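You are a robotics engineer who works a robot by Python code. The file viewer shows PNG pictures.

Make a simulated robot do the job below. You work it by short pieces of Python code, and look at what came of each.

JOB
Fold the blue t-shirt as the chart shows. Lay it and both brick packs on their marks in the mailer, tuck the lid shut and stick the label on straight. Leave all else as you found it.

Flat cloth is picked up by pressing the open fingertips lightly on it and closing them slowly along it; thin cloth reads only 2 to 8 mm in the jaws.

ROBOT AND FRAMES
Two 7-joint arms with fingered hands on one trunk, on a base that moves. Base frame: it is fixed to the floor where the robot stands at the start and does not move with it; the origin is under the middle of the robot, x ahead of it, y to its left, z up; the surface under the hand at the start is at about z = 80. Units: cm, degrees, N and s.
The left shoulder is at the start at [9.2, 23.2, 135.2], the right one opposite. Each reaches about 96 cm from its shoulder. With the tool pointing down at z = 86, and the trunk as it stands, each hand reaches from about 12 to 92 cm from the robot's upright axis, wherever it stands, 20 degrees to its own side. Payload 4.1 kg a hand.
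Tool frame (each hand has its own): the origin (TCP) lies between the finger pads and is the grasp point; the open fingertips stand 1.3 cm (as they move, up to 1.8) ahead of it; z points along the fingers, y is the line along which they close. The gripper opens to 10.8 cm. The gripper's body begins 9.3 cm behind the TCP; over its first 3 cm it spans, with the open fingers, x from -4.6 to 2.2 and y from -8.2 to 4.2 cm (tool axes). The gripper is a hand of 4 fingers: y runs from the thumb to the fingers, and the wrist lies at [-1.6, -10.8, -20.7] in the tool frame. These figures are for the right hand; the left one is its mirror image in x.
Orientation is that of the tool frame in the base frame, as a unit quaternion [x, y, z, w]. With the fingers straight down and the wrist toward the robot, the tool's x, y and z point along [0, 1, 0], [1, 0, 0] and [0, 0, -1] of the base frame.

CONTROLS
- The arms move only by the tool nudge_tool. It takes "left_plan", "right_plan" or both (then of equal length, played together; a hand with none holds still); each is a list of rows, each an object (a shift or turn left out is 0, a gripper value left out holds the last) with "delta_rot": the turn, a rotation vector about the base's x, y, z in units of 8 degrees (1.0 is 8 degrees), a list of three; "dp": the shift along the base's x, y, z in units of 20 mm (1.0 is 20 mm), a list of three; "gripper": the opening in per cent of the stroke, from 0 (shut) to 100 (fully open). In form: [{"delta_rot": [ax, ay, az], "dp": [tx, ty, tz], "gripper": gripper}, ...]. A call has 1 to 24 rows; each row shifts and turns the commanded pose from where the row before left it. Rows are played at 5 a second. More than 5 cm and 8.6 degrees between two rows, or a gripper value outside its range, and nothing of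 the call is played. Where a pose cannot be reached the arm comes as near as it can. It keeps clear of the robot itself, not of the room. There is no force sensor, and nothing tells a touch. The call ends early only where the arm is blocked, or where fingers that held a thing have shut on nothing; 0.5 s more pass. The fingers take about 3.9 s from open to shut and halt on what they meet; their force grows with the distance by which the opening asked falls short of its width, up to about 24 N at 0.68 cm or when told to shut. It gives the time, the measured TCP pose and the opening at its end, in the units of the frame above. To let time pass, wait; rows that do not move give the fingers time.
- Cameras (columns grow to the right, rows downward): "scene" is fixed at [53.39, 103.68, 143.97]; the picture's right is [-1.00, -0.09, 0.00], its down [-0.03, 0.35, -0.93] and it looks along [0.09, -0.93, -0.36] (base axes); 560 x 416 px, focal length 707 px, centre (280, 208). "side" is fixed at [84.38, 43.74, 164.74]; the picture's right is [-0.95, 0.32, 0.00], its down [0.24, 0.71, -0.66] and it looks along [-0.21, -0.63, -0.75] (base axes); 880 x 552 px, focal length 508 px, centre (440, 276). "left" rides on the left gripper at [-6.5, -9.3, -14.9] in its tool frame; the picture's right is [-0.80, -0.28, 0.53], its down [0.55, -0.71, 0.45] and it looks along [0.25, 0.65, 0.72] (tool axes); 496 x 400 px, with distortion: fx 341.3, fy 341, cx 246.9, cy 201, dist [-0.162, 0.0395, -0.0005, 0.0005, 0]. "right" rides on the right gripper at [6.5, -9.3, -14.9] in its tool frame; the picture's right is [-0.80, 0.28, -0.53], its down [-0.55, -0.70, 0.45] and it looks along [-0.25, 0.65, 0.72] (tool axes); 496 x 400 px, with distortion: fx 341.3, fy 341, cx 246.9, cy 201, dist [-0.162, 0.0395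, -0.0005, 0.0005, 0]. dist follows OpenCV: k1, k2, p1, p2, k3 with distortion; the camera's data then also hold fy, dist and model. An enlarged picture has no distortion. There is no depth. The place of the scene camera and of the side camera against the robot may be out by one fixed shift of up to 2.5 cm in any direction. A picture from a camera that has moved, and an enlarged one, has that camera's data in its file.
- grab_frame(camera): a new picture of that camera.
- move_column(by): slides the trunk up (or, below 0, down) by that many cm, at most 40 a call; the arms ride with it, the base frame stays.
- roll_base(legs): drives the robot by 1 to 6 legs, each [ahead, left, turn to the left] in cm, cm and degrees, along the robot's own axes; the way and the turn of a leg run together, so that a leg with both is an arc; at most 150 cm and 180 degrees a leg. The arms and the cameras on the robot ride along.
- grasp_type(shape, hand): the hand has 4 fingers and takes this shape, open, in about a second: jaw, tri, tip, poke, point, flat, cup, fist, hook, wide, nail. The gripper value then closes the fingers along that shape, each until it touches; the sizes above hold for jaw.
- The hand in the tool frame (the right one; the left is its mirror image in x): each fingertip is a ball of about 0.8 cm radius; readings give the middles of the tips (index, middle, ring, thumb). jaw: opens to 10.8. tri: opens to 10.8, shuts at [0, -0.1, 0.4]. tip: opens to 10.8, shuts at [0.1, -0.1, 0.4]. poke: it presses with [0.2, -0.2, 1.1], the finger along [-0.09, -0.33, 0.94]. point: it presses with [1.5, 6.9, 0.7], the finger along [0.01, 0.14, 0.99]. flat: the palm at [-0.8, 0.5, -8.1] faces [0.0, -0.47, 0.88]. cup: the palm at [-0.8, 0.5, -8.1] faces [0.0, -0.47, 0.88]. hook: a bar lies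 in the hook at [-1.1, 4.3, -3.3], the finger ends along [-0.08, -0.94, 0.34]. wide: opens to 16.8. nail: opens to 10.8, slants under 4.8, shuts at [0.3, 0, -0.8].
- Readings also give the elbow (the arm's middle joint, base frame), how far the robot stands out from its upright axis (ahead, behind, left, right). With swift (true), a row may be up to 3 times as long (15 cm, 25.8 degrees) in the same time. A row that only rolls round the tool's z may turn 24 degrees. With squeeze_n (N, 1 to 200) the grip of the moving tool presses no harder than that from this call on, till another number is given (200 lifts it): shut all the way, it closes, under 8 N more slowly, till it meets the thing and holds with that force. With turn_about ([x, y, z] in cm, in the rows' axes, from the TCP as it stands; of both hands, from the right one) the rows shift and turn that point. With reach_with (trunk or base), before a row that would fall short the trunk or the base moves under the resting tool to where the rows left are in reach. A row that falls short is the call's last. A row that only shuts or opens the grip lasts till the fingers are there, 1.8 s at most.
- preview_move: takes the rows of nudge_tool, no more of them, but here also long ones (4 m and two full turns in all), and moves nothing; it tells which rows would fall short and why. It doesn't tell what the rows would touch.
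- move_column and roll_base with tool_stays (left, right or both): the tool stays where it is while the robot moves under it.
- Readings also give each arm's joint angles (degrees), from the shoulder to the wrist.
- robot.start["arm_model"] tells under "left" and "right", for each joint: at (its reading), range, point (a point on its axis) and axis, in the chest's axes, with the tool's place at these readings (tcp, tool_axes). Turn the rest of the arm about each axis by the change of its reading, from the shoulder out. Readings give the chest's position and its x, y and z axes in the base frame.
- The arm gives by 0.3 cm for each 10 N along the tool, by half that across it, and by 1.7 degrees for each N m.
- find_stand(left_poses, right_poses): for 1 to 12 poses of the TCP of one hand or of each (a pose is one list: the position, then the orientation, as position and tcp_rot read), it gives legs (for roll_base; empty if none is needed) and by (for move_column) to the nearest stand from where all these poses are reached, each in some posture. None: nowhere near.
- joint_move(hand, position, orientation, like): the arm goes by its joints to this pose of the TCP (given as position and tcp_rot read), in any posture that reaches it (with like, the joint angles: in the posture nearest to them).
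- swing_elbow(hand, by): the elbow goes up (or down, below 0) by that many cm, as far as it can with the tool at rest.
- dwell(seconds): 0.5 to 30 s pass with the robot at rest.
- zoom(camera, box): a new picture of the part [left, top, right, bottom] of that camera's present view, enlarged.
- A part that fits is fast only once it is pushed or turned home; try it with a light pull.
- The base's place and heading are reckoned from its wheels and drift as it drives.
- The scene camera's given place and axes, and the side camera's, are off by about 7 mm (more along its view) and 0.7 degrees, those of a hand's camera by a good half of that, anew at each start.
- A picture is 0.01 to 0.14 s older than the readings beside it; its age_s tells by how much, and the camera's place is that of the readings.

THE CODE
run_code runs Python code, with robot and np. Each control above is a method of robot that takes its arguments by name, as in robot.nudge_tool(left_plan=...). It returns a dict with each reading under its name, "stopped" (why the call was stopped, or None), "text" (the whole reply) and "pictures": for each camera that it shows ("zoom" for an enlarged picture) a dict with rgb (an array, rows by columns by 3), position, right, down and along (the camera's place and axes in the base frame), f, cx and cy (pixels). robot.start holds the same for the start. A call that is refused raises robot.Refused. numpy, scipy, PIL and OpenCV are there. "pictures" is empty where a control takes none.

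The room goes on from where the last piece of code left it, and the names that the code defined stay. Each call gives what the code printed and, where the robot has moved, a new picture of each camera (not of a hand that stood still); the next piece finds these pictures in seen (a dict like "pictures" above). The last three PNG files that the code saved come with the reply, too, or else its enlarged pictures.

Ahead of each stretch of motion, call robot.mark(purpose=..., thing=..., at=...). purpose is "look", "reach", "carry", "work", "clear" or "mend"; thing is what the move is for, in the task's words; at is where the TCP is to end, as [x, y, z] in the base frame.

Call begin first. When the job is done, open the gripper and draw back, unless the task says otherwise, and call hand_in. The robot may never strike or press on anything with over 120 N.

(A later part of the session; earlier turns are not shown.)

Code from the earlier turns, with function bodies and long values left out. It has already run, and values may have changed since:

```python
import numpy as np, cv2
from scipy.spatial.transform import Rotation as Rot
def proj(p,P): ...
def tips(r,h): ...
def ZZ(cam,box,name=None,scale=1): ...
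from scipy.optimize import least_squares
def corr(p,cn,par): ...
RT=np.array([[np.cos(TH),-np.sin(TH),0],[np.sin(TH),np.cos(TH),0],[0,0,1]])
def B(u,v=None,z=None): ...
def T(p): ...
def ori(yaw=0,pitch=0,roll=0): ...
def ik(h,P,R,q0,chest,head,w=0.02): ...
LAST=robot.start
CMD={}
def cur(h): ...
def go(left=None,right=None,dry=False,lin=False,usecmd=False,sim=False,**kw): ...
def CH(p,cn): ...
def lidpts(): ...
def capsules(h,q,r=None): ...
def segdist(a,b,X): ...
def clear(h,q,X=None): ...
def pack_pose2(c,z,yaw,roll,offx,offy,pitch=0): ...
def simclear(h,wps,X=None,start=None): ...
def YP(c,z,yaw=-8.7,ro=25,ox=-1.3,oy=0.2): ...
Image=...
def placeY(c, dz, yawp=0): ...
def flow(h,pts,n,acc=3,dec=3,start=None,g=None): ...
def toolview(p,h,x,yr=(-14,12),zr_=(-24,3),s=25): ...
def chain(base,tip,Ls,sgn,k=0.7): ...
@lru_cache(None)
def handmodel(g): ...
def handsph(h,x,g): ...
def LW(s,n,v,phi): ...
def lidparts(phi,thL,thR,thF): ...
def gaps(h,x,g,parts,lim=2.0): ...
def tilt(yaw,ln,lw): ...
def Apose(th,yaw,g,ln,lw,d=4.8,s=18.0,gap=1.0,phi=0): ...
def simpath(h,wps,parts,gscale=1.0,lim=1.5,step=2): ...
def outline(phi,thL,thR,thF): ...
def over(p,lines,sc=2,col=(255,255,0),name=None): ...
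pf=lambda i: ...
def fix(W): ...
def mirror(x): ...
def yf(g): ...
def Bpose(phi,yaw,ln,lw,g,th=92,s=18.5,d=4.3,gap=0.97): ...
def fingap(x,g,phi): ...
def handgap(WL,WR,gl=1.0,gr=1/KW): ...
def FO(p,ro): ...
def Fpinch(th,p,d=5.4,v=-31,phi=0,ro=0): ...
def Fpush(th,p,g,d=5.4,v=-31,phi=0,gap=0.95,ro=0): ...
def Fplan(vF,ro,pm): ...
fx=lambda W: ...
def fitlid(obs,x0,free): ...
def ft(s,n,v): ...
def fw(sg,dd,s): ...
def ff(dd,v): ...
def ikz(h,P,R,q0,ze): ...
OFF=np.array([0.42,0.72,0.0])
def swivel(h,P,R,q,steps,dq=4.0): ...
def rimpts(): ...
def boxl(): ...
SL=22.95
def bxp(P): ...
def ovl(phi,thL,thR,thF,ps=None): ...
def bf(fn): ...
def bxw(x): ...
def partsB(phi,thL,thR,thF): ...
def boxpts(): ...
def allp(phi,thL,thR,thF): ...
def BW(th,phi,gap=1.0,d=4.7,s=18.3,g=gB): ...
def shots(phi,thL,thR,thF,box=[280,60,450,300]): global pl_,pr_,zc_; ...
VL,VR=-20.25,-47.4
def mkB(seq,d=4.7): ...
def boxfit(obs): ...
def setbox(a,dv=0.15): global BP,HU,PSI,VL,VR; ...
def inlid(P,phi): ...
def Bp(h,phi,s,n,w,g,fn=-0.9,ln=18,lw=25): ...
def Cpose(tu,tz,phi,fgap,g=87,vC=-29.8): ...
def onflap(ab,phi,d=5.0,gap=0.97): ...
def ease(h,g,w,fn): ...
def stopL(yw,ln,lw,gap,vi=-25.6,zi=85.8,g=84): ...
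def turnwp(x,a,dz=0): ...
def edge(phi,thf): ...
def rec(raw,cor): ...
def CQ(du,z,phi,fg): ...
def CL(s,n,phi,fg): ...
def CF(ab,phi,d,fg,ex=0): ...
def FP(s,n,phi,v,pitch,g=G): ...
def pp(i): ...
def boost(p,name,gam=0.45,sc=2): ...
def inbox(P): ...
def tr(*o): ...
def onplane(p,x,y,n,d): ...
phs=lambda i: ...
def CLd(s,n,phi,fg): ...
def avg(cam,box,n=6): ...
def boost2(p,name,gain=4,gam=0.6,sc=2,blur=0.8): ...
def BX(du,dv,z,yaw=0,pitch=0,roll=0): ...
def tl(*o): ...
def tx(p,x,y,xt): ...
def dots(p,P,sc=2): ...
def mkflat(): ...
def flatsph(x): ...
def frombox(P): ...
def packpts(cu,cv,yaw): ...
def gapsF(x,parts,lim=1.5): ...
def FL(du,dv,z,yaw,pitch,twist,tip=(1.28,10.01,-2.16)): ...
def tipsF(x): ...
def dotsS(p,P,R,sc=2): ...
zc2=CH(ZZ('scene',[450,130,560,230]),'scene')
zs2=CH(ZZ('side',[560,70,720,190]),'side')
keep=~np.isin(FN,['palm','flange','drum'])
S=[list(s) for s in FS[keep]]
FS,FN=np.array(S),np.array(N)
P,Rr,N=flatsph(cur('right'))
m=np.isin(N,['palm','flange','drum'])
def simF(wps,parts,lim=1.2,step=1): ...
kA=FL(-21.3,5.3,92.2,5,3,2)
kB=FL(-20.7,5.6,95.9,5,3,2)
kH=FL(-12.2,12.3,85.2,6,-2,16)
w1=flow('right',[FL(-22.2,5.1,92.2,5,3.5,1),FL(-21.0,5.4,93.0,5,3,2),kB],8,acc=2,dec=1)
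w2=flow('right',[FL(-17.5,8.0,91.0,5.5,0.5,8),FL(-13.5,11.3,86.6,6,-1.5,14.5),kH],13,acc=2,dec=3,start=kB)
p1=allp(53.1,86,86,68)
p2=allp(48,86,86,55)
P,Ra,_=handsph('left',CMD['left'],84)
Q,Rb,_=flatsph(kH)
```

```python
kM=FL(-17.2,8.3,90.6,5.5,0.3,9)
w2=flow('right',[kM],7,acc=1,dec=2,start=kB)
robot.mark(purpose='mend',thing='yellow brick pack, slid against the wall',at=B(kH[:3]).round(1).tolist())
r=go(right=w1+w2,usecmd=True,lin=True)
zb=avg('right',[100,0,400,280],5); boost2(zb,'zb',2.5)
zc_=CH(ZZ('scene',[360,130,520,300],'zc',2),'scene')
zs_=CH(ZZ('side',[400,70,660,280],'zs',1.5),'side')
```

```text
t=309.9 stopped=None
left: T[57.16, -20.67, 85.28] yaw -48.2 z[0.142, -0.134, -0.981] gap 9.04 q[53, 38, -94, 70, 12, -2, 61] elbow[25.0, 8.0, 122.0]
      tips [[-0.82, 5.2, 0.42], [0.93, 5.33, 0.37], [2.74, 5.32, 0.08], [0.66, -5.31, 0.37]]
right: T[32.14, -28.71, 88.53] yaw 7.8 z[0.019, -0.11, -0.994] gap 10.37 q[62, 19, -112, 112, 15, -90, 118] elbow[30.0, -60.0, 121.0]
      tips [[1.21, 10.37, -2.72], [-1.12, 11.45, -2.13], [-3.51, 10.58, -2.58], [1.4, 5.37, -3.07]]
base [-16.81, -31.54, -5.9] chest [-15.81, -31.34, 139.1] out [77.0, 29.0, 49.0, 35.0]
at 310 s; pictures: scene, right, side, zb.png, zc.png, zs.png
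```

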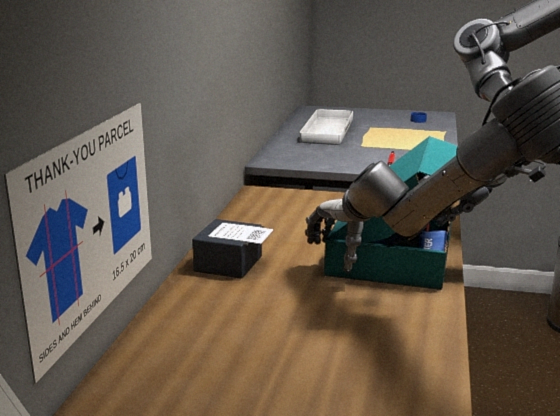

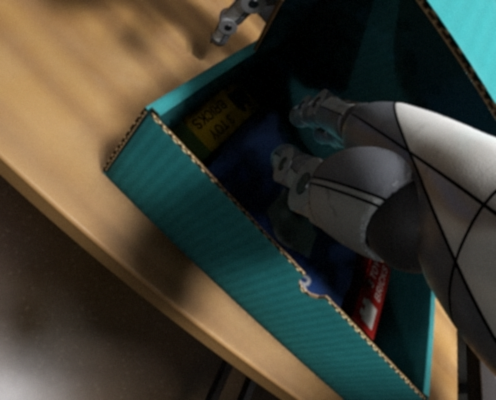

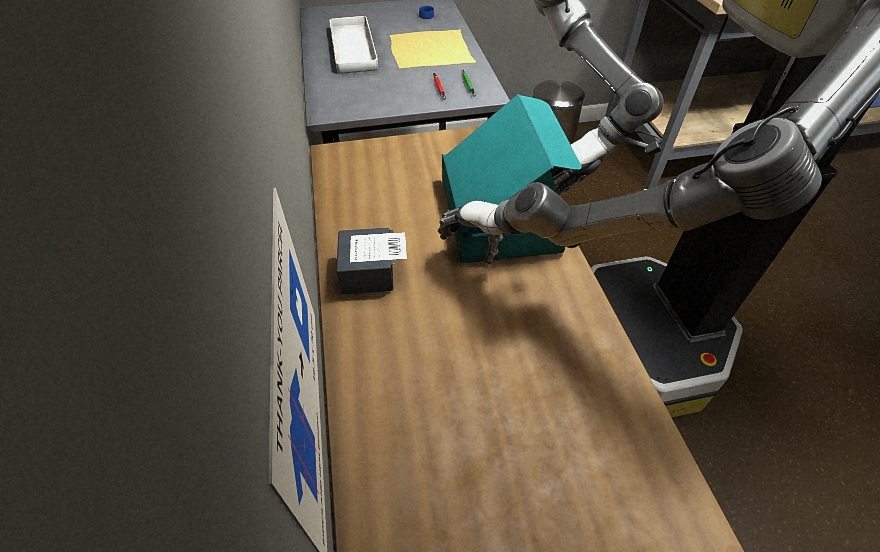

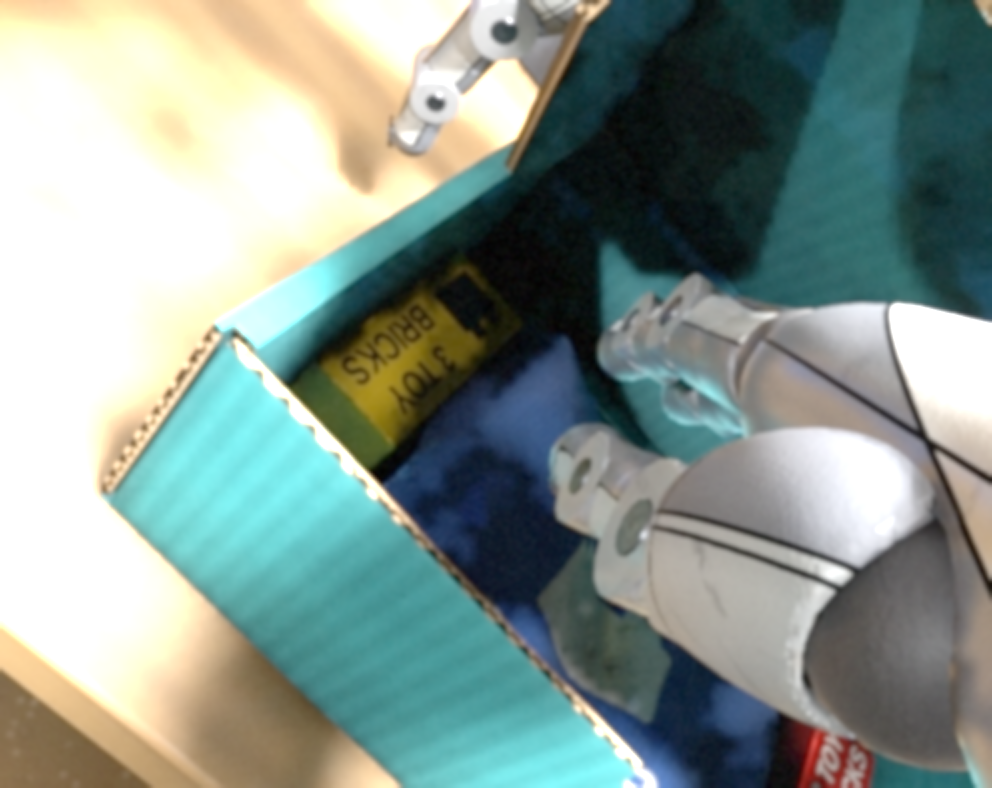

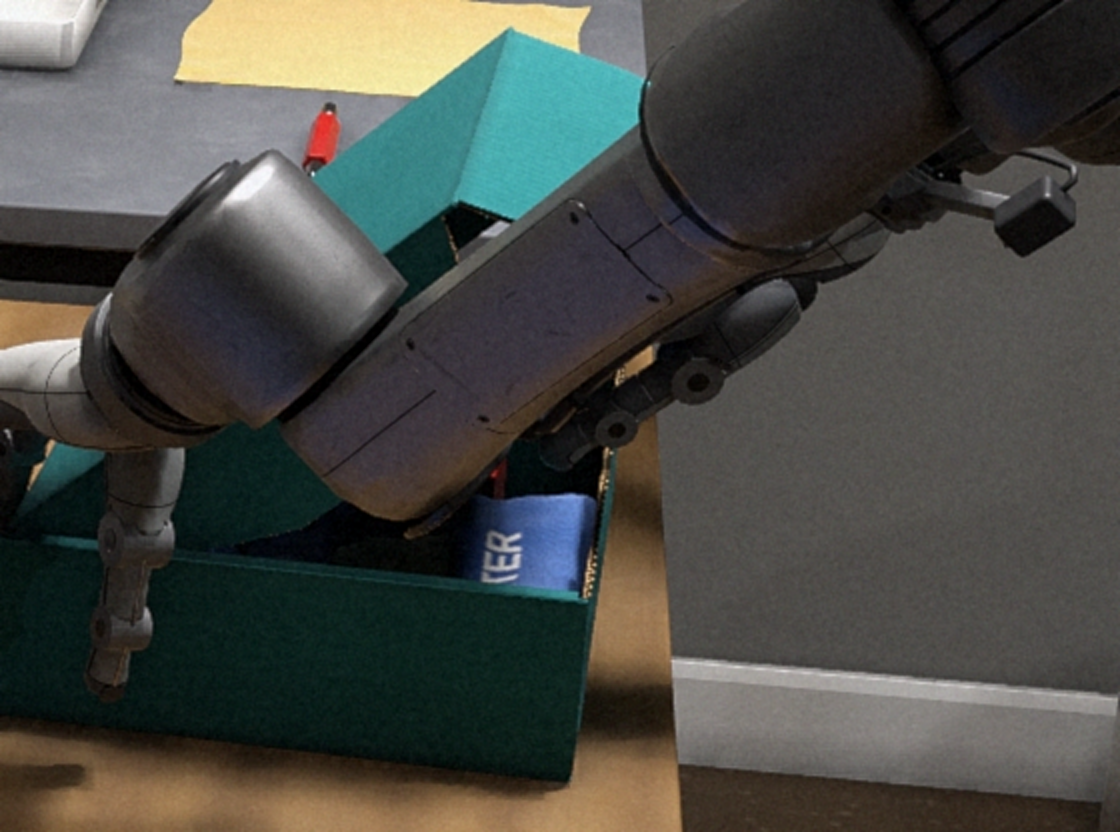

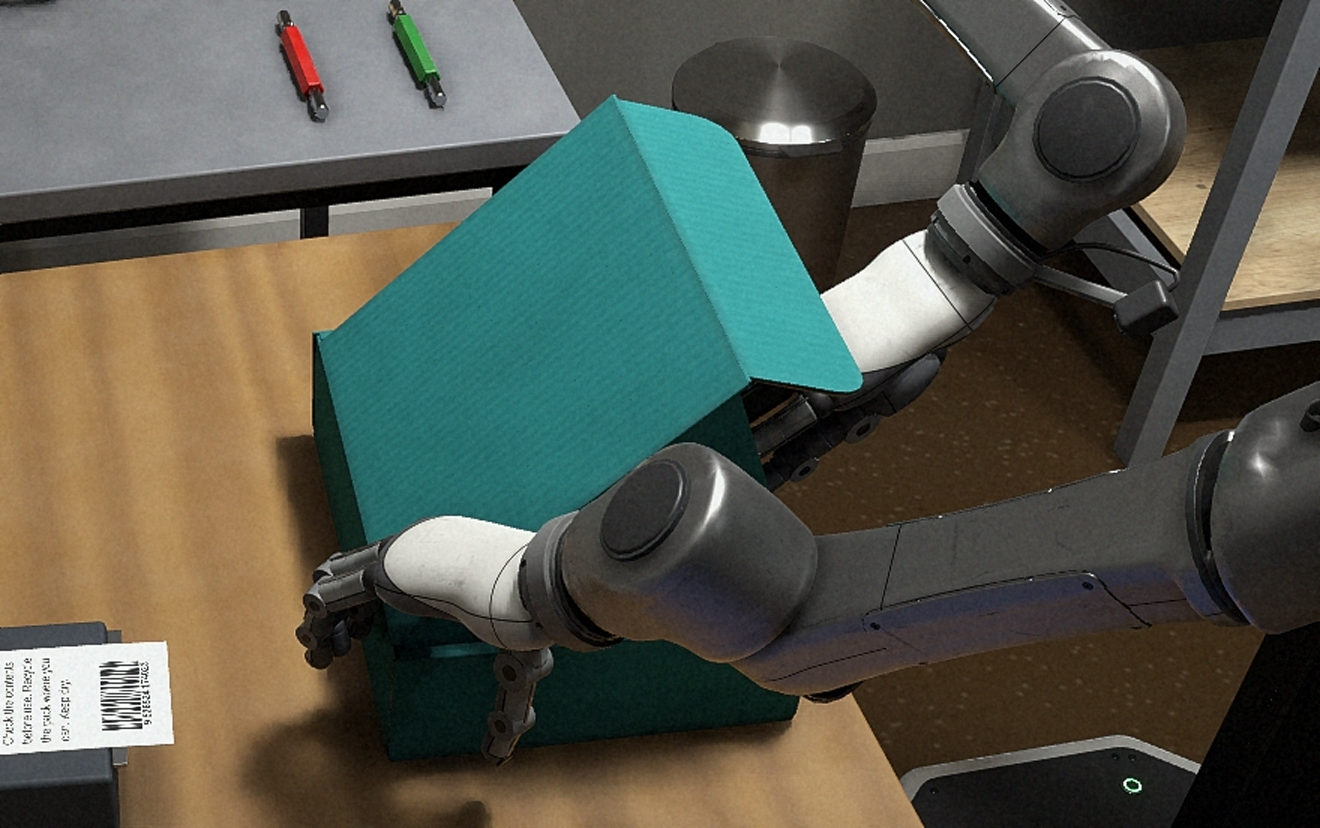

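```python
ob=[(zs_,394/1.5,657/1.5,'LBt'),(zs_,388/1.5,760/1.5,'LBb'),(zs_,794/1.5,720/1.5,'LFb'),(zs_,313/1.5,333/1.5,'RBt'),(zc_,587/2,603/2,'LFt'),(zc_,570/2,783/2,'LFb')]
a,e=boxfit(ob); print(a,e); setbox(a,0.1)
o=[(zs_,614/1.5,96/1.5,bf(ft(SL+0.35,0,VR-0.15))),(zs_,749/1.5,380/1.5,bf(ft(SL+0.35,0,VL+0.15))),(zs_,862/1.5,383/1.5,bf(ff(7.3,VL-2.4))),(zc_,510/2,28/2,bf(ft(SL+0.35,0,VR-0.15))),(zc_,457/2,204/2,bf(ft(SL+0.35,0,VL+0.15)))]
print(fitlid(o,dict(phi=48,thF=55,du=0,dv=0,thL=86,thR=86),['phi','thF']))
for nm,x,y in[('rear outer',466,256),('rear inner',524,326),('front outer',318,360),('front inner',395,450)]: print(nm,onplane(zb,x/2,y/2,[0,0,1],83.42).round(2))
for nm,x,y in[('wall inner',253,346),('wall inner',508,168),('LFt',216,327)]: print(nm,onplane(zb,x/2,y/2,[0,0,1],87.9).round(2))
print('LFb',onplane(zb,103/2,488/2,[0,0,1],79.86).round(2))
zd=avg('right',[310,240,470,400],6); boost2(zd,'zd',2.2)
zc2=CH(ZZ('scene',[420,180,500,240]),'scene'); Image.fromarray(dots(zc2,tips(LAST,'right')-B(OFF))).save('z2.png')
```

```text
[ 57.89 -35.95  -3.68] 0.17
({'phi': 47.94, 'thF': 60.22, 'du': 0.0, 'dv': 0.0, 'thL': 86.0, 'thR': 86.0}, array([0.2 , 0.12, 0.16, 0.04, 0.29, 0.18, 0.33, 0.1 , 0.06, 0.1 ]))
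rear outer [-6.7  13.77 83.42]
rear inner [-6.75 10.35 83.42]
front outer [-16.8   13.86  83.42]
front inner [-16.96  10.34  83.42]
wall inner [-22.87  14.23  87.9 ]
wall inner [-8.43 14.6  87.9 ]
LFt [-23.3   14.97  87.9 ]
LFb [-22.99  15.01  79.86]
at 310 s; pictures: zd.png, z2.png
```

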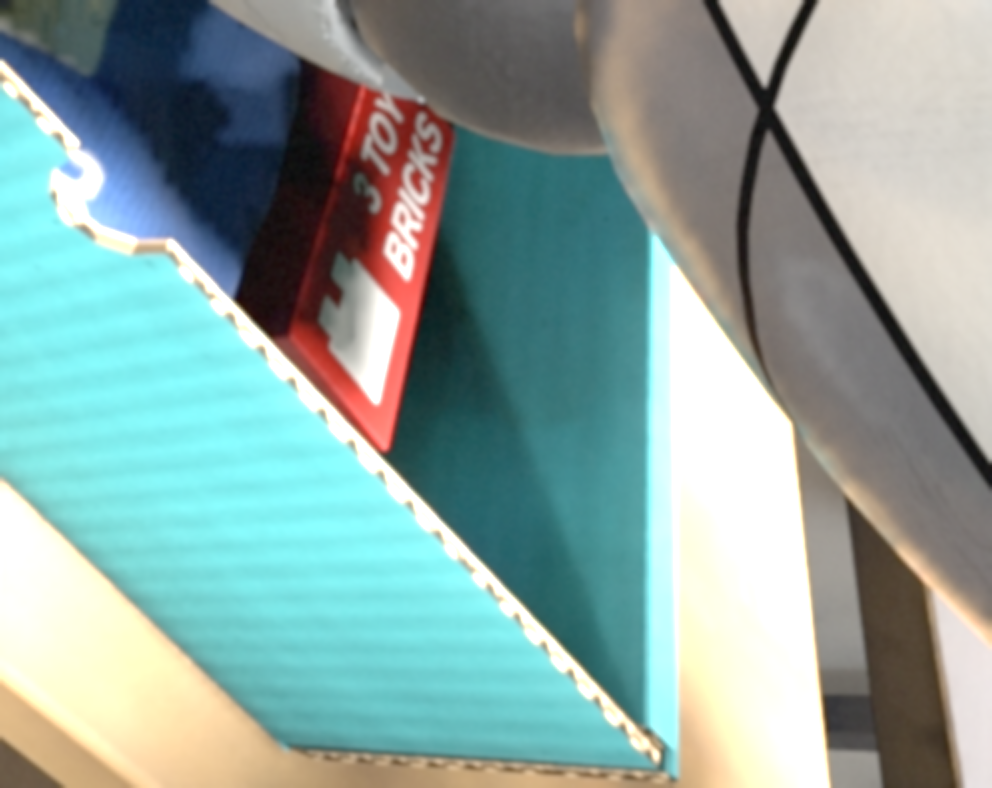

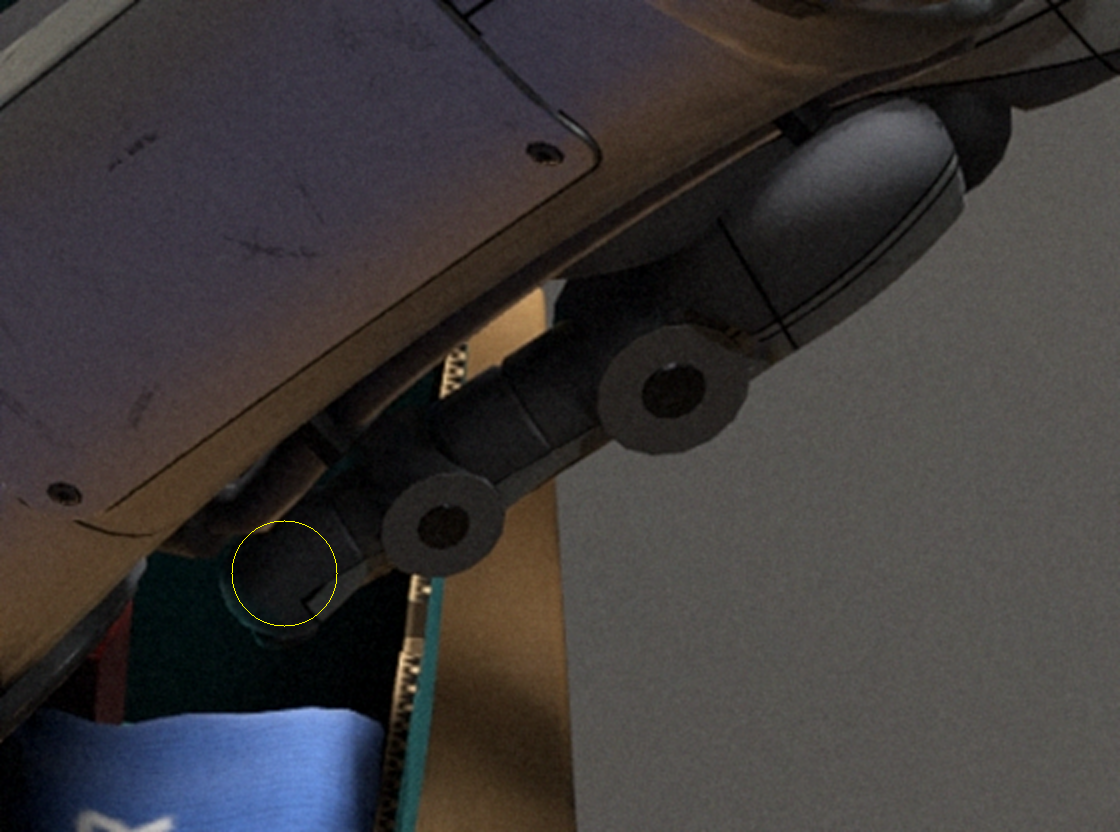

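```python
for nm,x,y in[('front inner',288,335),('front outer',387,452),('inner',363,88),('outer',452,125)]: print(nm,onplane(zd,x/2,y/2,[0,0,1],83.42).round(2))
for nm,x,y in[('wall inner',645,725),('wall inner',650,235),('RFt',678,777),('notch',168,243),('notch',80,150)]: print(nm,onplane(zd,x/2,y/2,[0,0,1],87.9).round(2))
print('RFb',onplane(zd,285/2,747/2,[0,0,1],79.86).round(2))
TI,TM,TRg,TT_=(1.21,10.37,-2.72),(-1.12,11.45,-2.13),(-3.51,10.58,-2.58),(1.4,5.37,-3.07)
keep=~np.isin(FN,['index','middle','ring','thumb']); S=[list(s) for s in FS[keep]]; N=list(FN[keep])
def addc(n,P,R,m=5):
    for i in range(len(P)-1):
        for t in np.linspace(0,1,m): S.append(list(np.array(P[i])*(1-t)+np.array(P[i+1])*t)+[R[i]*(1-t)+R[i+1]*t]); N.append(n)
addc('index',[(1.2,3.2,-8.7),(1.25,6.8,-5.5),TI],[1.1,1.0,0.8]); addc('middle',[(-0.95,3.7,-9.2),(-1,7.5,-5.7),TM],[1.1,1.0,0.8]); addc('ring',[(-2.9,3.5,-9),(-3.2,7,-5.7),TRg],[1.1,1.0,0.8])
addc('thumb',[(0.6,-2.8,-9.9),(0.8,-1.2,-8.3),(0.95,0.5,-6.8),(1.2,3.3,-4.6),(1.35,5.3,-2.95)],[1.7,1.45,1.3,1.0,0.95])
FS,FN=np.array(S),np.array(N)
def tipsF(x): 
    M=RT.T@ori(*x[3:]).as_matrix(); return inbox(np.array([TI,TM,TRg,TT_])@M.T+np.array(x[:3])-OFF).round(2).tolist()
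pa=allp(48,86,86,60); pa['yel']=packpts(-11.9,12.05,0)
for du,yw,pt,tw in[(-12,6,0,20),(-12,6,1,24),(-12.3,5,2,24),(-12.3,7,0,26)]:
    x=FL(du,12.5,84.22,yw,pt,tw,TI); print((du,yw,pt,tw),tipsF(x)); print('   ',gapsF(x,pa))
print(np.array(CMD['right'])-cur('right'))
```

```text
front inner [-17.62  -9.22  83.42]
front outer [-17.8  -12.87  83.42]
inner [-9.48 -9.76 83.42]
outer [ -7.43 -13.27  83.42]
wall inner [-22.24 -15.04  87.9 ]
wall inner [-11.05 -14.85  87.9 ]
RFt [-22.51 -16.11  87.9 ]
notch [-22.85  -1.53  87.9 ]
notch [-22.88   0.65  87.9 ]
RFb [-22.61 -15.7   79.86]
(-12, 6, 0, 20) [[-12.0, 12.5, 84.22], [-10.19, 10.59, 84.21], [-10.25, 8.24, 85.28], [-16.8, 11.11, 84.66]]
    {'middle-yel': -0.0, 'index-yel': 0.0, 'thumb-yel': 0.2, 'thumb-box': 0.3, 'index-box': 0.9}
(-12, 6, 1, 24) [[-12.0, 12.5, 84.22], [-10.1, 10.68, 84.34], [-10.09, 8.38, 85.53], [-16.74, 10.91, 84.63]]
    {'index-yel': 0.0, 'middle-yel': 0.1, 'thumb-yel': 0.2, 'thumb-box': 0.3, 'index-box': 0.9}
(-12.3, 5, 2, 24) [[-12.3, 12.5, 84.22], [-10.44, 10.64, 84.37], [-10.48, 8.35, 85.55], [-17.07, 10.99, 84.54]]
    {'thumb-box': -0.1, 'index-yel': 0.0, 'thumb-yel': 0.1, 'middle-yel': 0.2, 'index-box': 0.9}
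(-12.3, 7, 0, 26) [[-12.3, 12.5, 84.22], [-10.33, 10.76, 84.37], [-10.2, 8.5, 85.61], [-16.96, 10.73, 84.74]]
    {'index-yel': 0.0, 'middle-yel': 0.1, 'thumb-yel': 0.3, 'thumb-box': 0.4, 'index-box': 0.9}
[-0.14620399  0.01594803  0.08304332  0.21826161 -0.2698881  -0.28538761]
at 310 s; pictures: none, as the robot has not moved
```

```python
def refine(obs,sig=(0.5,0.6)):
    """obs: (pic,x,y,box point); returns small camera correction"""
    def f(par):
        o=[(proj(corr(p,0,par),B(frombox(X))[None])[0]-[x,y])*np.linalg.norm(B(frombox(X))-p['position'])/p['f']/0.08 for p,x,y,X in obs]
        return np.r_[np.concatenate(o),par[:3]/sig[0],par[3:]/sig[1]]
    s=least_squares(f,np.zeros(6)); return s.x,np.abs(s.fun[:-6]).max()*0.08
def cw(p,par,ref):
    """apply a correction made in the axes of picture ref to picture p"""
    Bm=np.array([ref['right'],ref['down'],ref['along']]).T; Rw=Rot.from_rotvec(Bm@np.radians(par[3:])).as_matrix(); q=dict(p)
    q['position']=np.array(p['position'])+Bm@par[:3]
    for k in('right','down','along'): q[k]=Rw@np.array(p[k])
    return q
print(np.abs(zb['along']-zd['along']).max())
ob=[(zb,216/2,327/2,(-23.45,14.83,87.9)),(zb,103/2,488/2,(-23.42,14.8,79.9)),(zd,678/2,777/2,(-23.45,-15.03,87.9)),(zd,285/2,747/2,(-23.42,-15.0,79.9)),(zd,124/2,196/2,(-23.25,-0.1,87.9))]
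par,e=refine(ob); print(par.round(2),e)
zb2=corr(zb,0,par); zd2=corr(zd,0,par)
Y=[onplane(zb2,x/2,y/2,[0,0,1],83.42).round(2)[:2].tolist() for x,y in[(466,256),(524,326),(318,360),(395,450)]]; print('yellow',Y,np.mean(Y,0))
print('left wall',onplane(zb2,253/2,346/2,[0,0,1],87.9).round(2))
print('red',[onplane(zd2,x/2,y/2,[0,0,1],83.42).round(2)[:2].tolist() for x,y in[(288,335),(387,452),(363,88),(452,125)]])
print('right wall',[onplane(zd2,x/2,y/2,[0,0,1],87.9).round(2) for x,y in[(645,725),(650,235)]])
```

```text
0.0
[-0.03 -0.11  0.36 -0.95 -0.54  0.55] 0.1537278242350092
yellow [[-7.75, 13.41], [-7.87, 10.11], [-17.33, 13.65], [-17.54, 10.22]] [-12.6225  11.8475]
left wall [-23.18  14.05  87.9 ]
red [[-18.52, -8.67], [-18.76, -12.19], [-10.83, -9.16], [-8.98, -12.5]]
right wall [array([-23.09, -14.08,  87.9 ]), array([-12.64, -13.75,  87.9 ])]
at 310 s; pictures: none, as the robot has not moved
```

```python
def FY(du,dv,z): return FL(du,dv,z,6,-2.5,25,TI)
kP=FY(-11.9,12.4,83.85); kD=FY(-10.95,11.25,83.85)
print(tipsF(kP),gapsF(kP,pa),gapsF(kD,pa))
w1=flow('right',[FL(-14,11,87.3,6,-1.5,19,TI),FY(-12.1,12.35,85.1),kP],12,acc=2,dec=4)
w2=flow('right',[kD],6,acc=1,dec=1,start=kP)
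simF(w1+w2,pa,step=2)
robot.mark(purpose='mend',thing='yellow brick pack, slid against the wall',at=B(kD[:3]).round(1).tolist())
r=go(right=w1+w2,usecmd=True,lin=True)
zb=avg('right',[130,20,400,280],6); boost2(zb,'zb',3.5)
zl=avg('left',[370,200,496,320],4); boost2(zl,'zl',4)
print(np.array(CMD['right'])-cur('right'))
```

```text
[[-11.9, 12.4, 83.85], [-9.98, 10.6, 83.89], [-9.86, 8.33, 85.12], [-16.59, 10.76, 84.57]] {'index-yel': -0.4, 'middle-yel': -0.3, 'thumb-yel': 0.1, 'flange-flap': 0.8, 'thumb-box': 0.8, 'index-box': 1.0, 'drum-flap': 1.3} {'index-yel': -0.4, 'flange-flap': -0.1, 'middle-yel': 0.1, 'drum-flap': 0.3, 'thumb-yel': 0.3, 'thumb-box': 1.4}
   1 [-16.27, 8.92, 90.34] [62, 18, -112, 110, 16, -87, 116] fore 10.6 {'palm-flap': 1.0}
   3 [-15.11, 10.05, 88.74] [63, 17, -113, 105, 19, -84, 112] fore 9.9 {}
   5 [-13.9, 11.08, 87.18] [64, 15, -114, 101, 21, -81, 108] fore 8.5 {}
   7 [-12.72, 11.99, 86.01] [65, 13, -115, 97, 23, -78, 104] fore 7.3 {'flange-flap': 0.5, 'palm-flap': 1.0}
   9 [-11.98, 12.38, 84.58] [65, 12, -115, 93, 24, -76, 102] fore 6.2 {'flange-flap': 0.4, 'middle-yel': 0.4, 'index-yel': 0.4, 'thumb-yel': 0.8, 'index-box': 1.0}
   11 [-11.9, 12.4, 83.85] [65, 12, -116, 92, 24, -75, 102] fore 5.9 {'index-yel': -0.4, 'middle-yel': -0.3, 'thumb-yel': 0.1, 'flange-flap': 0.8, 'thumb-box': 0.8, 'index-box': 1.0}
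   13 [-11.62, 12.06, 83.85] [65, 12, -116, 92, 23, -75, 102] fore 5.7 {'index-yel': -0.4, 'middle-yel': -0.3, 'thumb-yel': 0.1, 'flange-flap': 0.5, 'drum-flap': 1.0, 'thumb-box': 1.0}
   15 [-11.24, 11.6, 83.85] [65, 13, -116, 92, 23, -74, 101] fore 5.4 {'index-yel': -0.4, 'middle-yel': -0.2, 'flange-flap': 0.2, 'thumb-yel': 0.2, 'drum-flap': 0.6}
   17 [-10.95, 11.25, 83.85] [65, 13, -116, 92, 23, -74, 101] fore 5.2 {'index-yel': -0.4, 'flange-flap': -0.1, 'middle-yel': 0.1, 'drum-flap': 0.3, 'thumb-yel': 0.3}
t=314.1 stopped=None
left: T[57.15, -20.66, 85.29] yaw -48.3 z[0.142, -0.134, -0.981] gap 9.02 q[53, 38, -94, 70, 12, -2, 61] elbow[25.0, 8.0, 122.0]
      tips [[-0.92, 5.31, 0.41], [0.93, 5.33, 0.37], [2.74, 5.32, 0.08], [0.66, -5.31, 0.37]]
right: T[38.92, -28.39, 82.55] yaw 19.1 z[0.031, -0.304, -0.952] gap 10.37 q[65, 13, -116, 92, 22, -74, 102] elbow[31.0, -56.0, 122.0]
      tips [[1.21, 10.37, -2.72], [-1.18, 11.41, -2.17], [-3.51, 10.58, -2.58], [1.4, 5.37, -3.07]]
base [-16.81, -31.54, -5.9] chest [-15.83, -31.29, 139.0] out [77.0, 29.0, 49.0, 31.0]
[-0.14121638 -0.07795031 -0.00310139  0.09118366 -0.92785892 -0.21548637]
at 314 s; pictures: scene, right, side, zb.png, zl.png
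```

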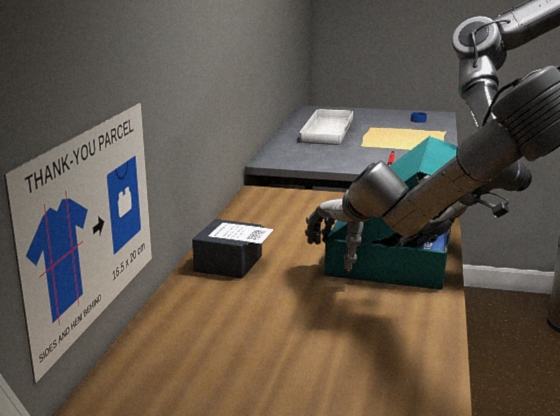

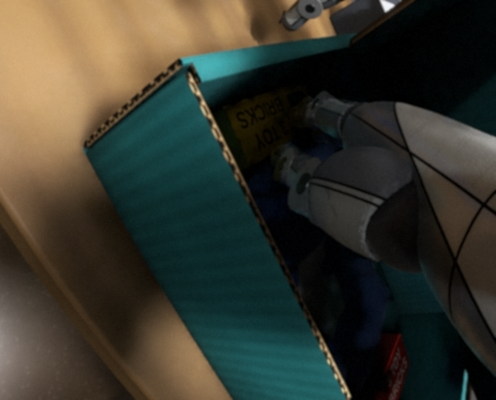

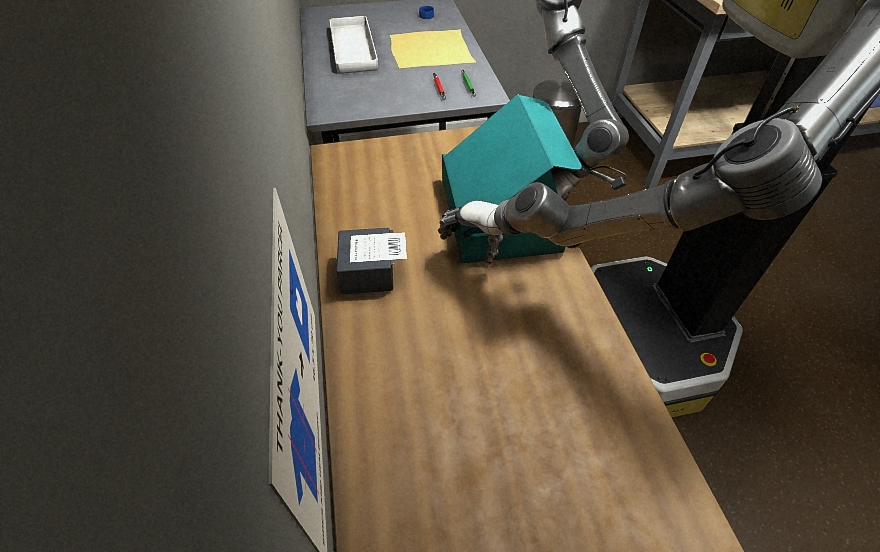

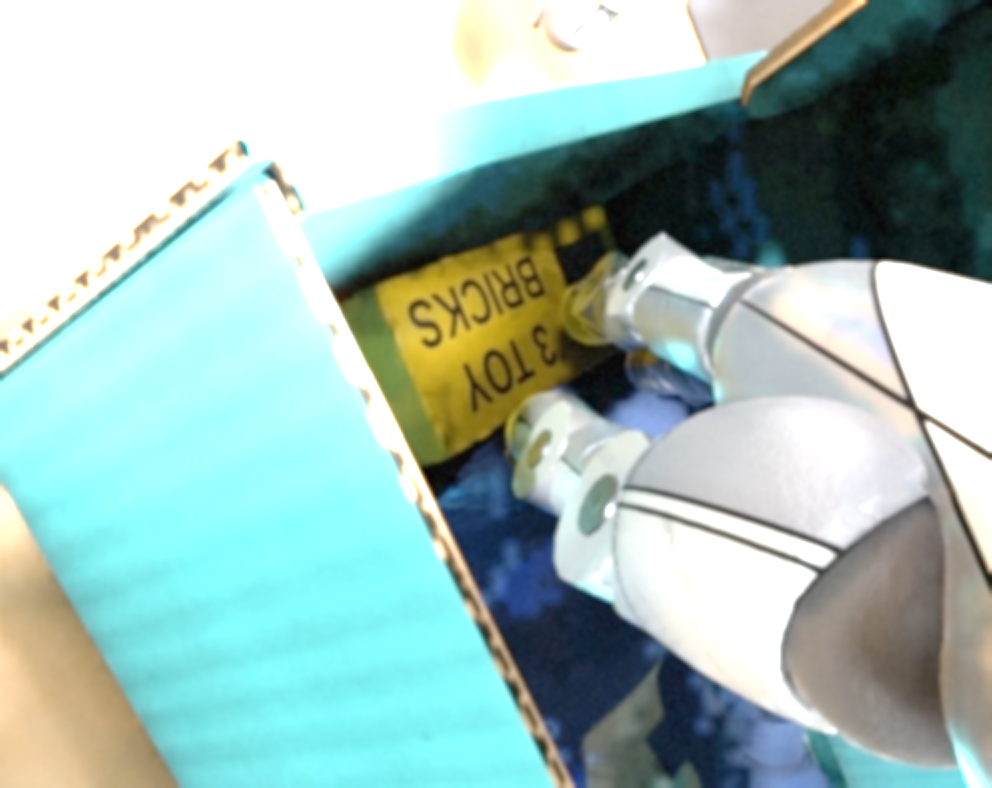

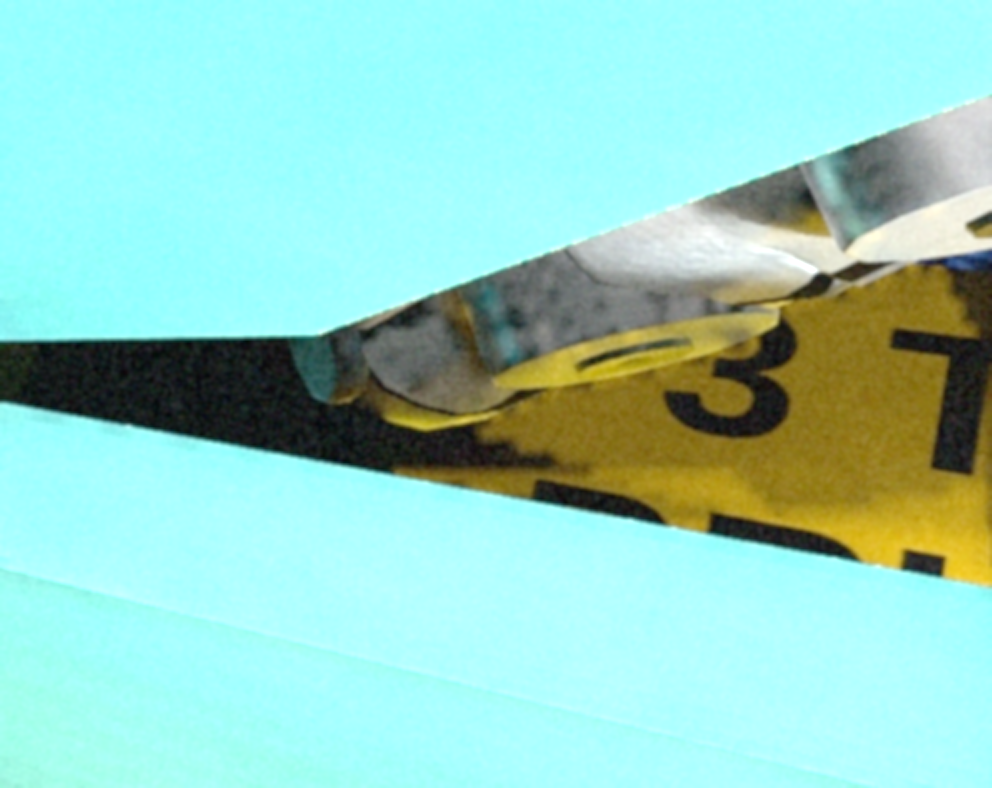

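```python
for nm,x,y in[('3 bottom',735,437),('3 left',665,395),('3 right',790,405),('brick edge',392,470),('T foot',955,473)]: print(nm,onplane(zl,x/2,y/2,[0,0,1],83.42).round(2))
print('rim inner',[onplane(zl,x/2,y/2,[0,0,1],87.9).round(2) for x,y in[(100,421),(900,570)]])
for nm,x,y in[('rear outer',603,205),('front outer',375,287),('front inner',447,457),('inner',560,385)]: print(nm,onplane(zb,x/2,y/2,[0,0,1],83.42).round(2))
for nm,x,y in[('wall inner',303,212),('wall inner',740,97),('LFt',245,142)]: print(nm,onplane(zb,x/2,y/2,[0,0,1],87.9).round(2))
print(inbox(T(tips(LAST,'right'))-OFF).round(2))
```

```text
3 bottom [-12.45  11.79  83.42]
3 left [-12.03  11.58  83.42]
3 right [-12.7   11.51  83.42]
brick edge [-10.54  12.47  83.42]
T foot [-13.56  11.79  83.42]
rim inner [array([-10.65,  14.28,  87.9 ]), array([-14.07,  14.23,  87.9 ])]
rear outer [-6.09 13.91 83.42]
front outer [-16.58  13.85  83.42]
front inner [-16.79  10.32  83.42]
inner [-11.84  10.35  83.42]
wall inner [-22.81  14.25  87.9 ]
wall inner [-6.72 14.55 87.9 ]
LFt [-23.18  15.11  87.9 ]
[[-10.85  11.35  84.02]
 [ -8.94   9.5   84.13]
 [ -8.81   7.28  85.28]
 [-15.54   9.7   84.66]]
at 314 s; pictures: none, as the robot has not moved
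```

```python
kP=FY(-12.0,12.2,83.42)
w1=flow('right',[FY(-11.3,11.6,84.25),FY(-12.0,12.2,84.1),kP],8,acc=1,dec=2)
print(gapsF(kP,pa))
robot.mark(purpose='mend',thing='yellow brick pack, slid against the wall',at=B(kP[:3]).round(1).tolist())
r=go(right=w1,usecmd=True,lin=True)
print(np.array(CMD['right'])-cur('right')); print(inbox(T(tips(LAST,'right'))-OFF).round(2))
zb=avg('right',[190,50,360,210],6); boost2(zb,'zb',4)
zl=avg('left',[370,200,496,320],4); boost2(zl,'zl',4)
```

```text
{'index-yel': -0.8, 'middle-yel': -0.7, 'thumb-yel': -0.3, 'thumb-box': 0.4, 'flange-flap': 1.1, 'index-box': 1.2, 'drum-flap': 1.4}
t=316.2 stopped=None
left: T[57.13, -20.7, 85.32] yaw -48.2 z[0.142, -0.134, -0.981] gap 9.15 q[53, 38, -94, 70, 12, -2, 61] elbow[25.0, 8.0, 122.0]
      tips [[-0.89, 5.33, 0.41], [0.93, 5.33, 0.37], [2.74, 5.32, 0.08], [0.66, -5.31, 0.37]]
right: T[37.97, -27.37, 82.31] yaw 18.7 z[0.038, -0.295, -0.955] gap 0.0 q[64, 12, -116, 92, 21, -76, 103] elbow[31.0, -55.0, 121.0]
      tips [[1.29, 10.53, -2.78], [-1.2, 11.45, -2.22], [-3.51, 10.58, -2.58], [1.34, 5.37, -3.07]]
base [-16.81, -31.55, -5.9] chest [-15.91, -31.34, 139.01] out [77.0, 29.0, 49.0, 31.0]
[-0.16986951 -0.08908265 -0.19310139  0.71696166 -1.64090517 -0.54633477]
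[[-11.73  12.38  83.94]
 [ -9.9   10.38  84.08]
 [ -9.85   8.13  85.15]
 [-16.53  10.55  84.52]]
at 316 s; pictures: scene, right, side, zb.png, zl.png
```

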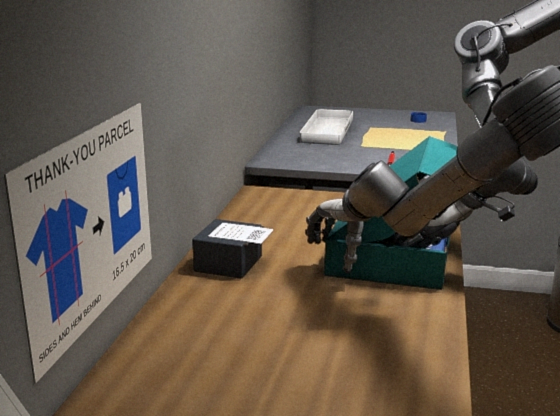

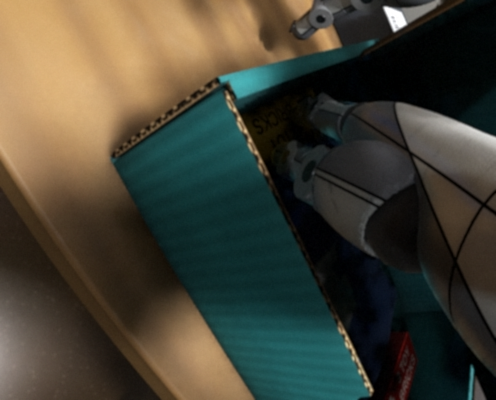

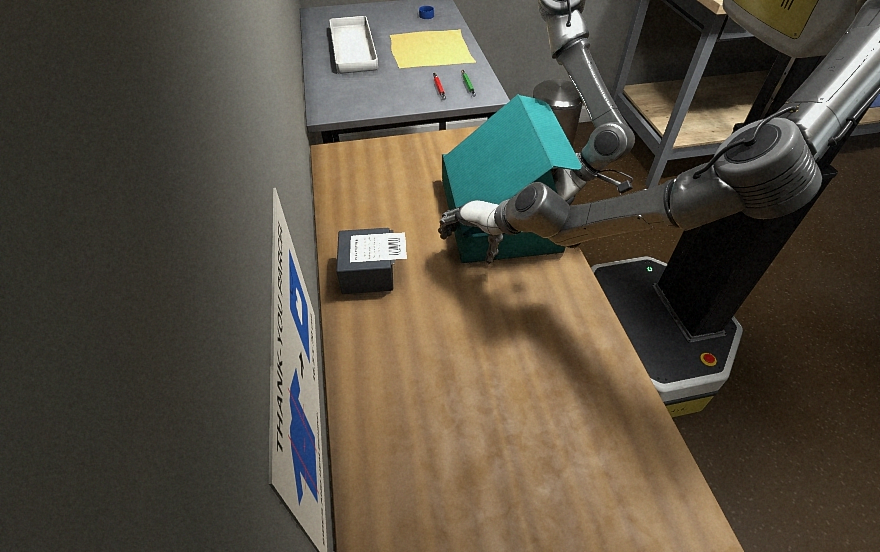

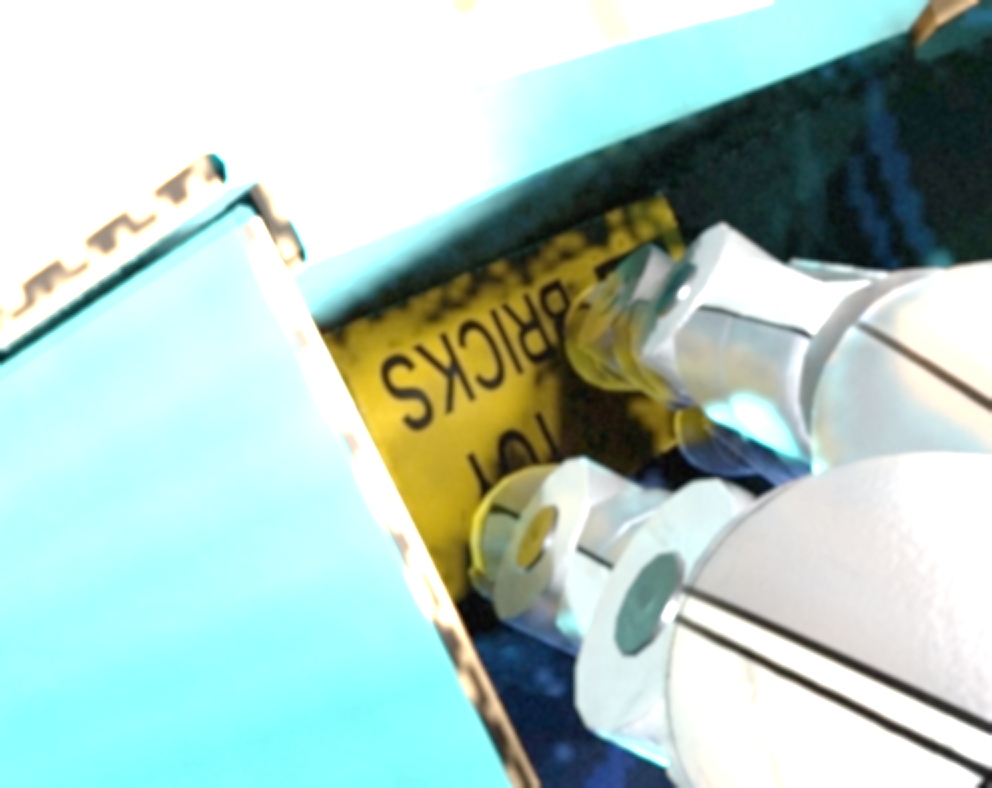

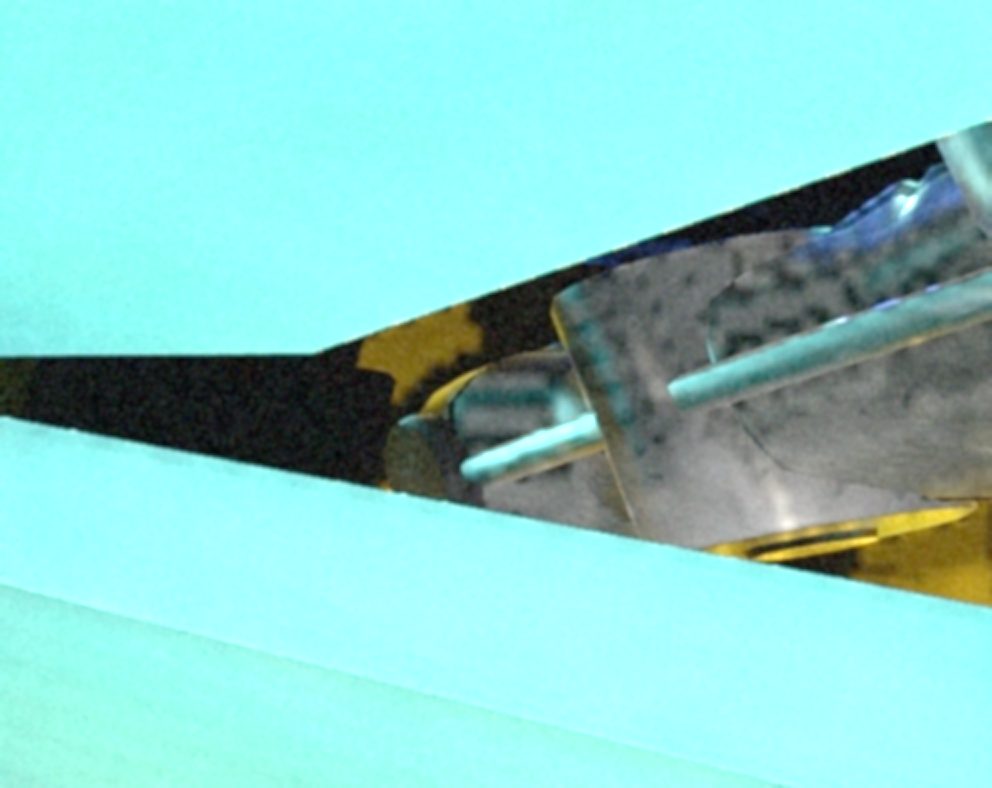

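```python
kD=FY(-11.1,11.05,83.42)
w2=flow('right',[kD],7,acc=1,dec=1)
robot.mark(purpose='mend',thing='yellow brick pack, back onto its mark',at=B(kD[:3]).round(1).tolist())
r=go(right=w2,usecmd=True,lin=True)
print(np.array(CMD['right'])-cur('right')); print(inbox(T(tips(LAST,'right'))-OFF).round(2))
zb=avg('right',[130,20,400,280],6); boost2(zb,'zb',3.5)
zl=avg('left',[370,200,496,320],4); boost2(zl,'zl',4)
zs_=CH(ZZ('side',[400,70,660,280],'zs',1.5),'side')
```

```text
t=318.1 stopped=None
left: T[57.15, -20.67, 85.29] yaw -48.2 z[0.142, -0.132, -0.981] gap 9.04 q[53, 38, -94, 70, 12, -2, 61] elbow[25.0, 8.0, 122.0]
      tips [[-0.9, 5.41, 0.33], [0.93, 5.33, 0.37], [2.74, 5.32, 0.08], [0.66, -5.31, 0.37]]
right: T[38.79, -28.41, 82.29] yaw 19.5 z[0.04, -0.295, -0.955] gap 0.0 q[64, 13, -116, 92, 20, -74, 102] elbow[31.0, -56.0, 122.0]
      tips [[1.29, 10.53, -2.78], [-1.27, 11.45, -1.97], [-3.51, 10.58, -2.58], [1.51, 5.29, -2.92]]
base [-16.81, -31.54, -5.9] chest [-15.86, -31.29, 139.0] out [77.0, 29.0, 49.0, 32.0]
[-0.17479761 -0.25139193 -0.17310139 -0.13423201 -1.51183283 -0.5625684 ]
[[-10.92  11.52  83.9 ]
 [ -9.02   9.42  83.81]
 [ -8.97   7.3   85.1 ]
 [-15.82   9.7   84.3 ]]
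at 318 s; pictures: scene, right, side, zb.png, zl.png, zs.png
```

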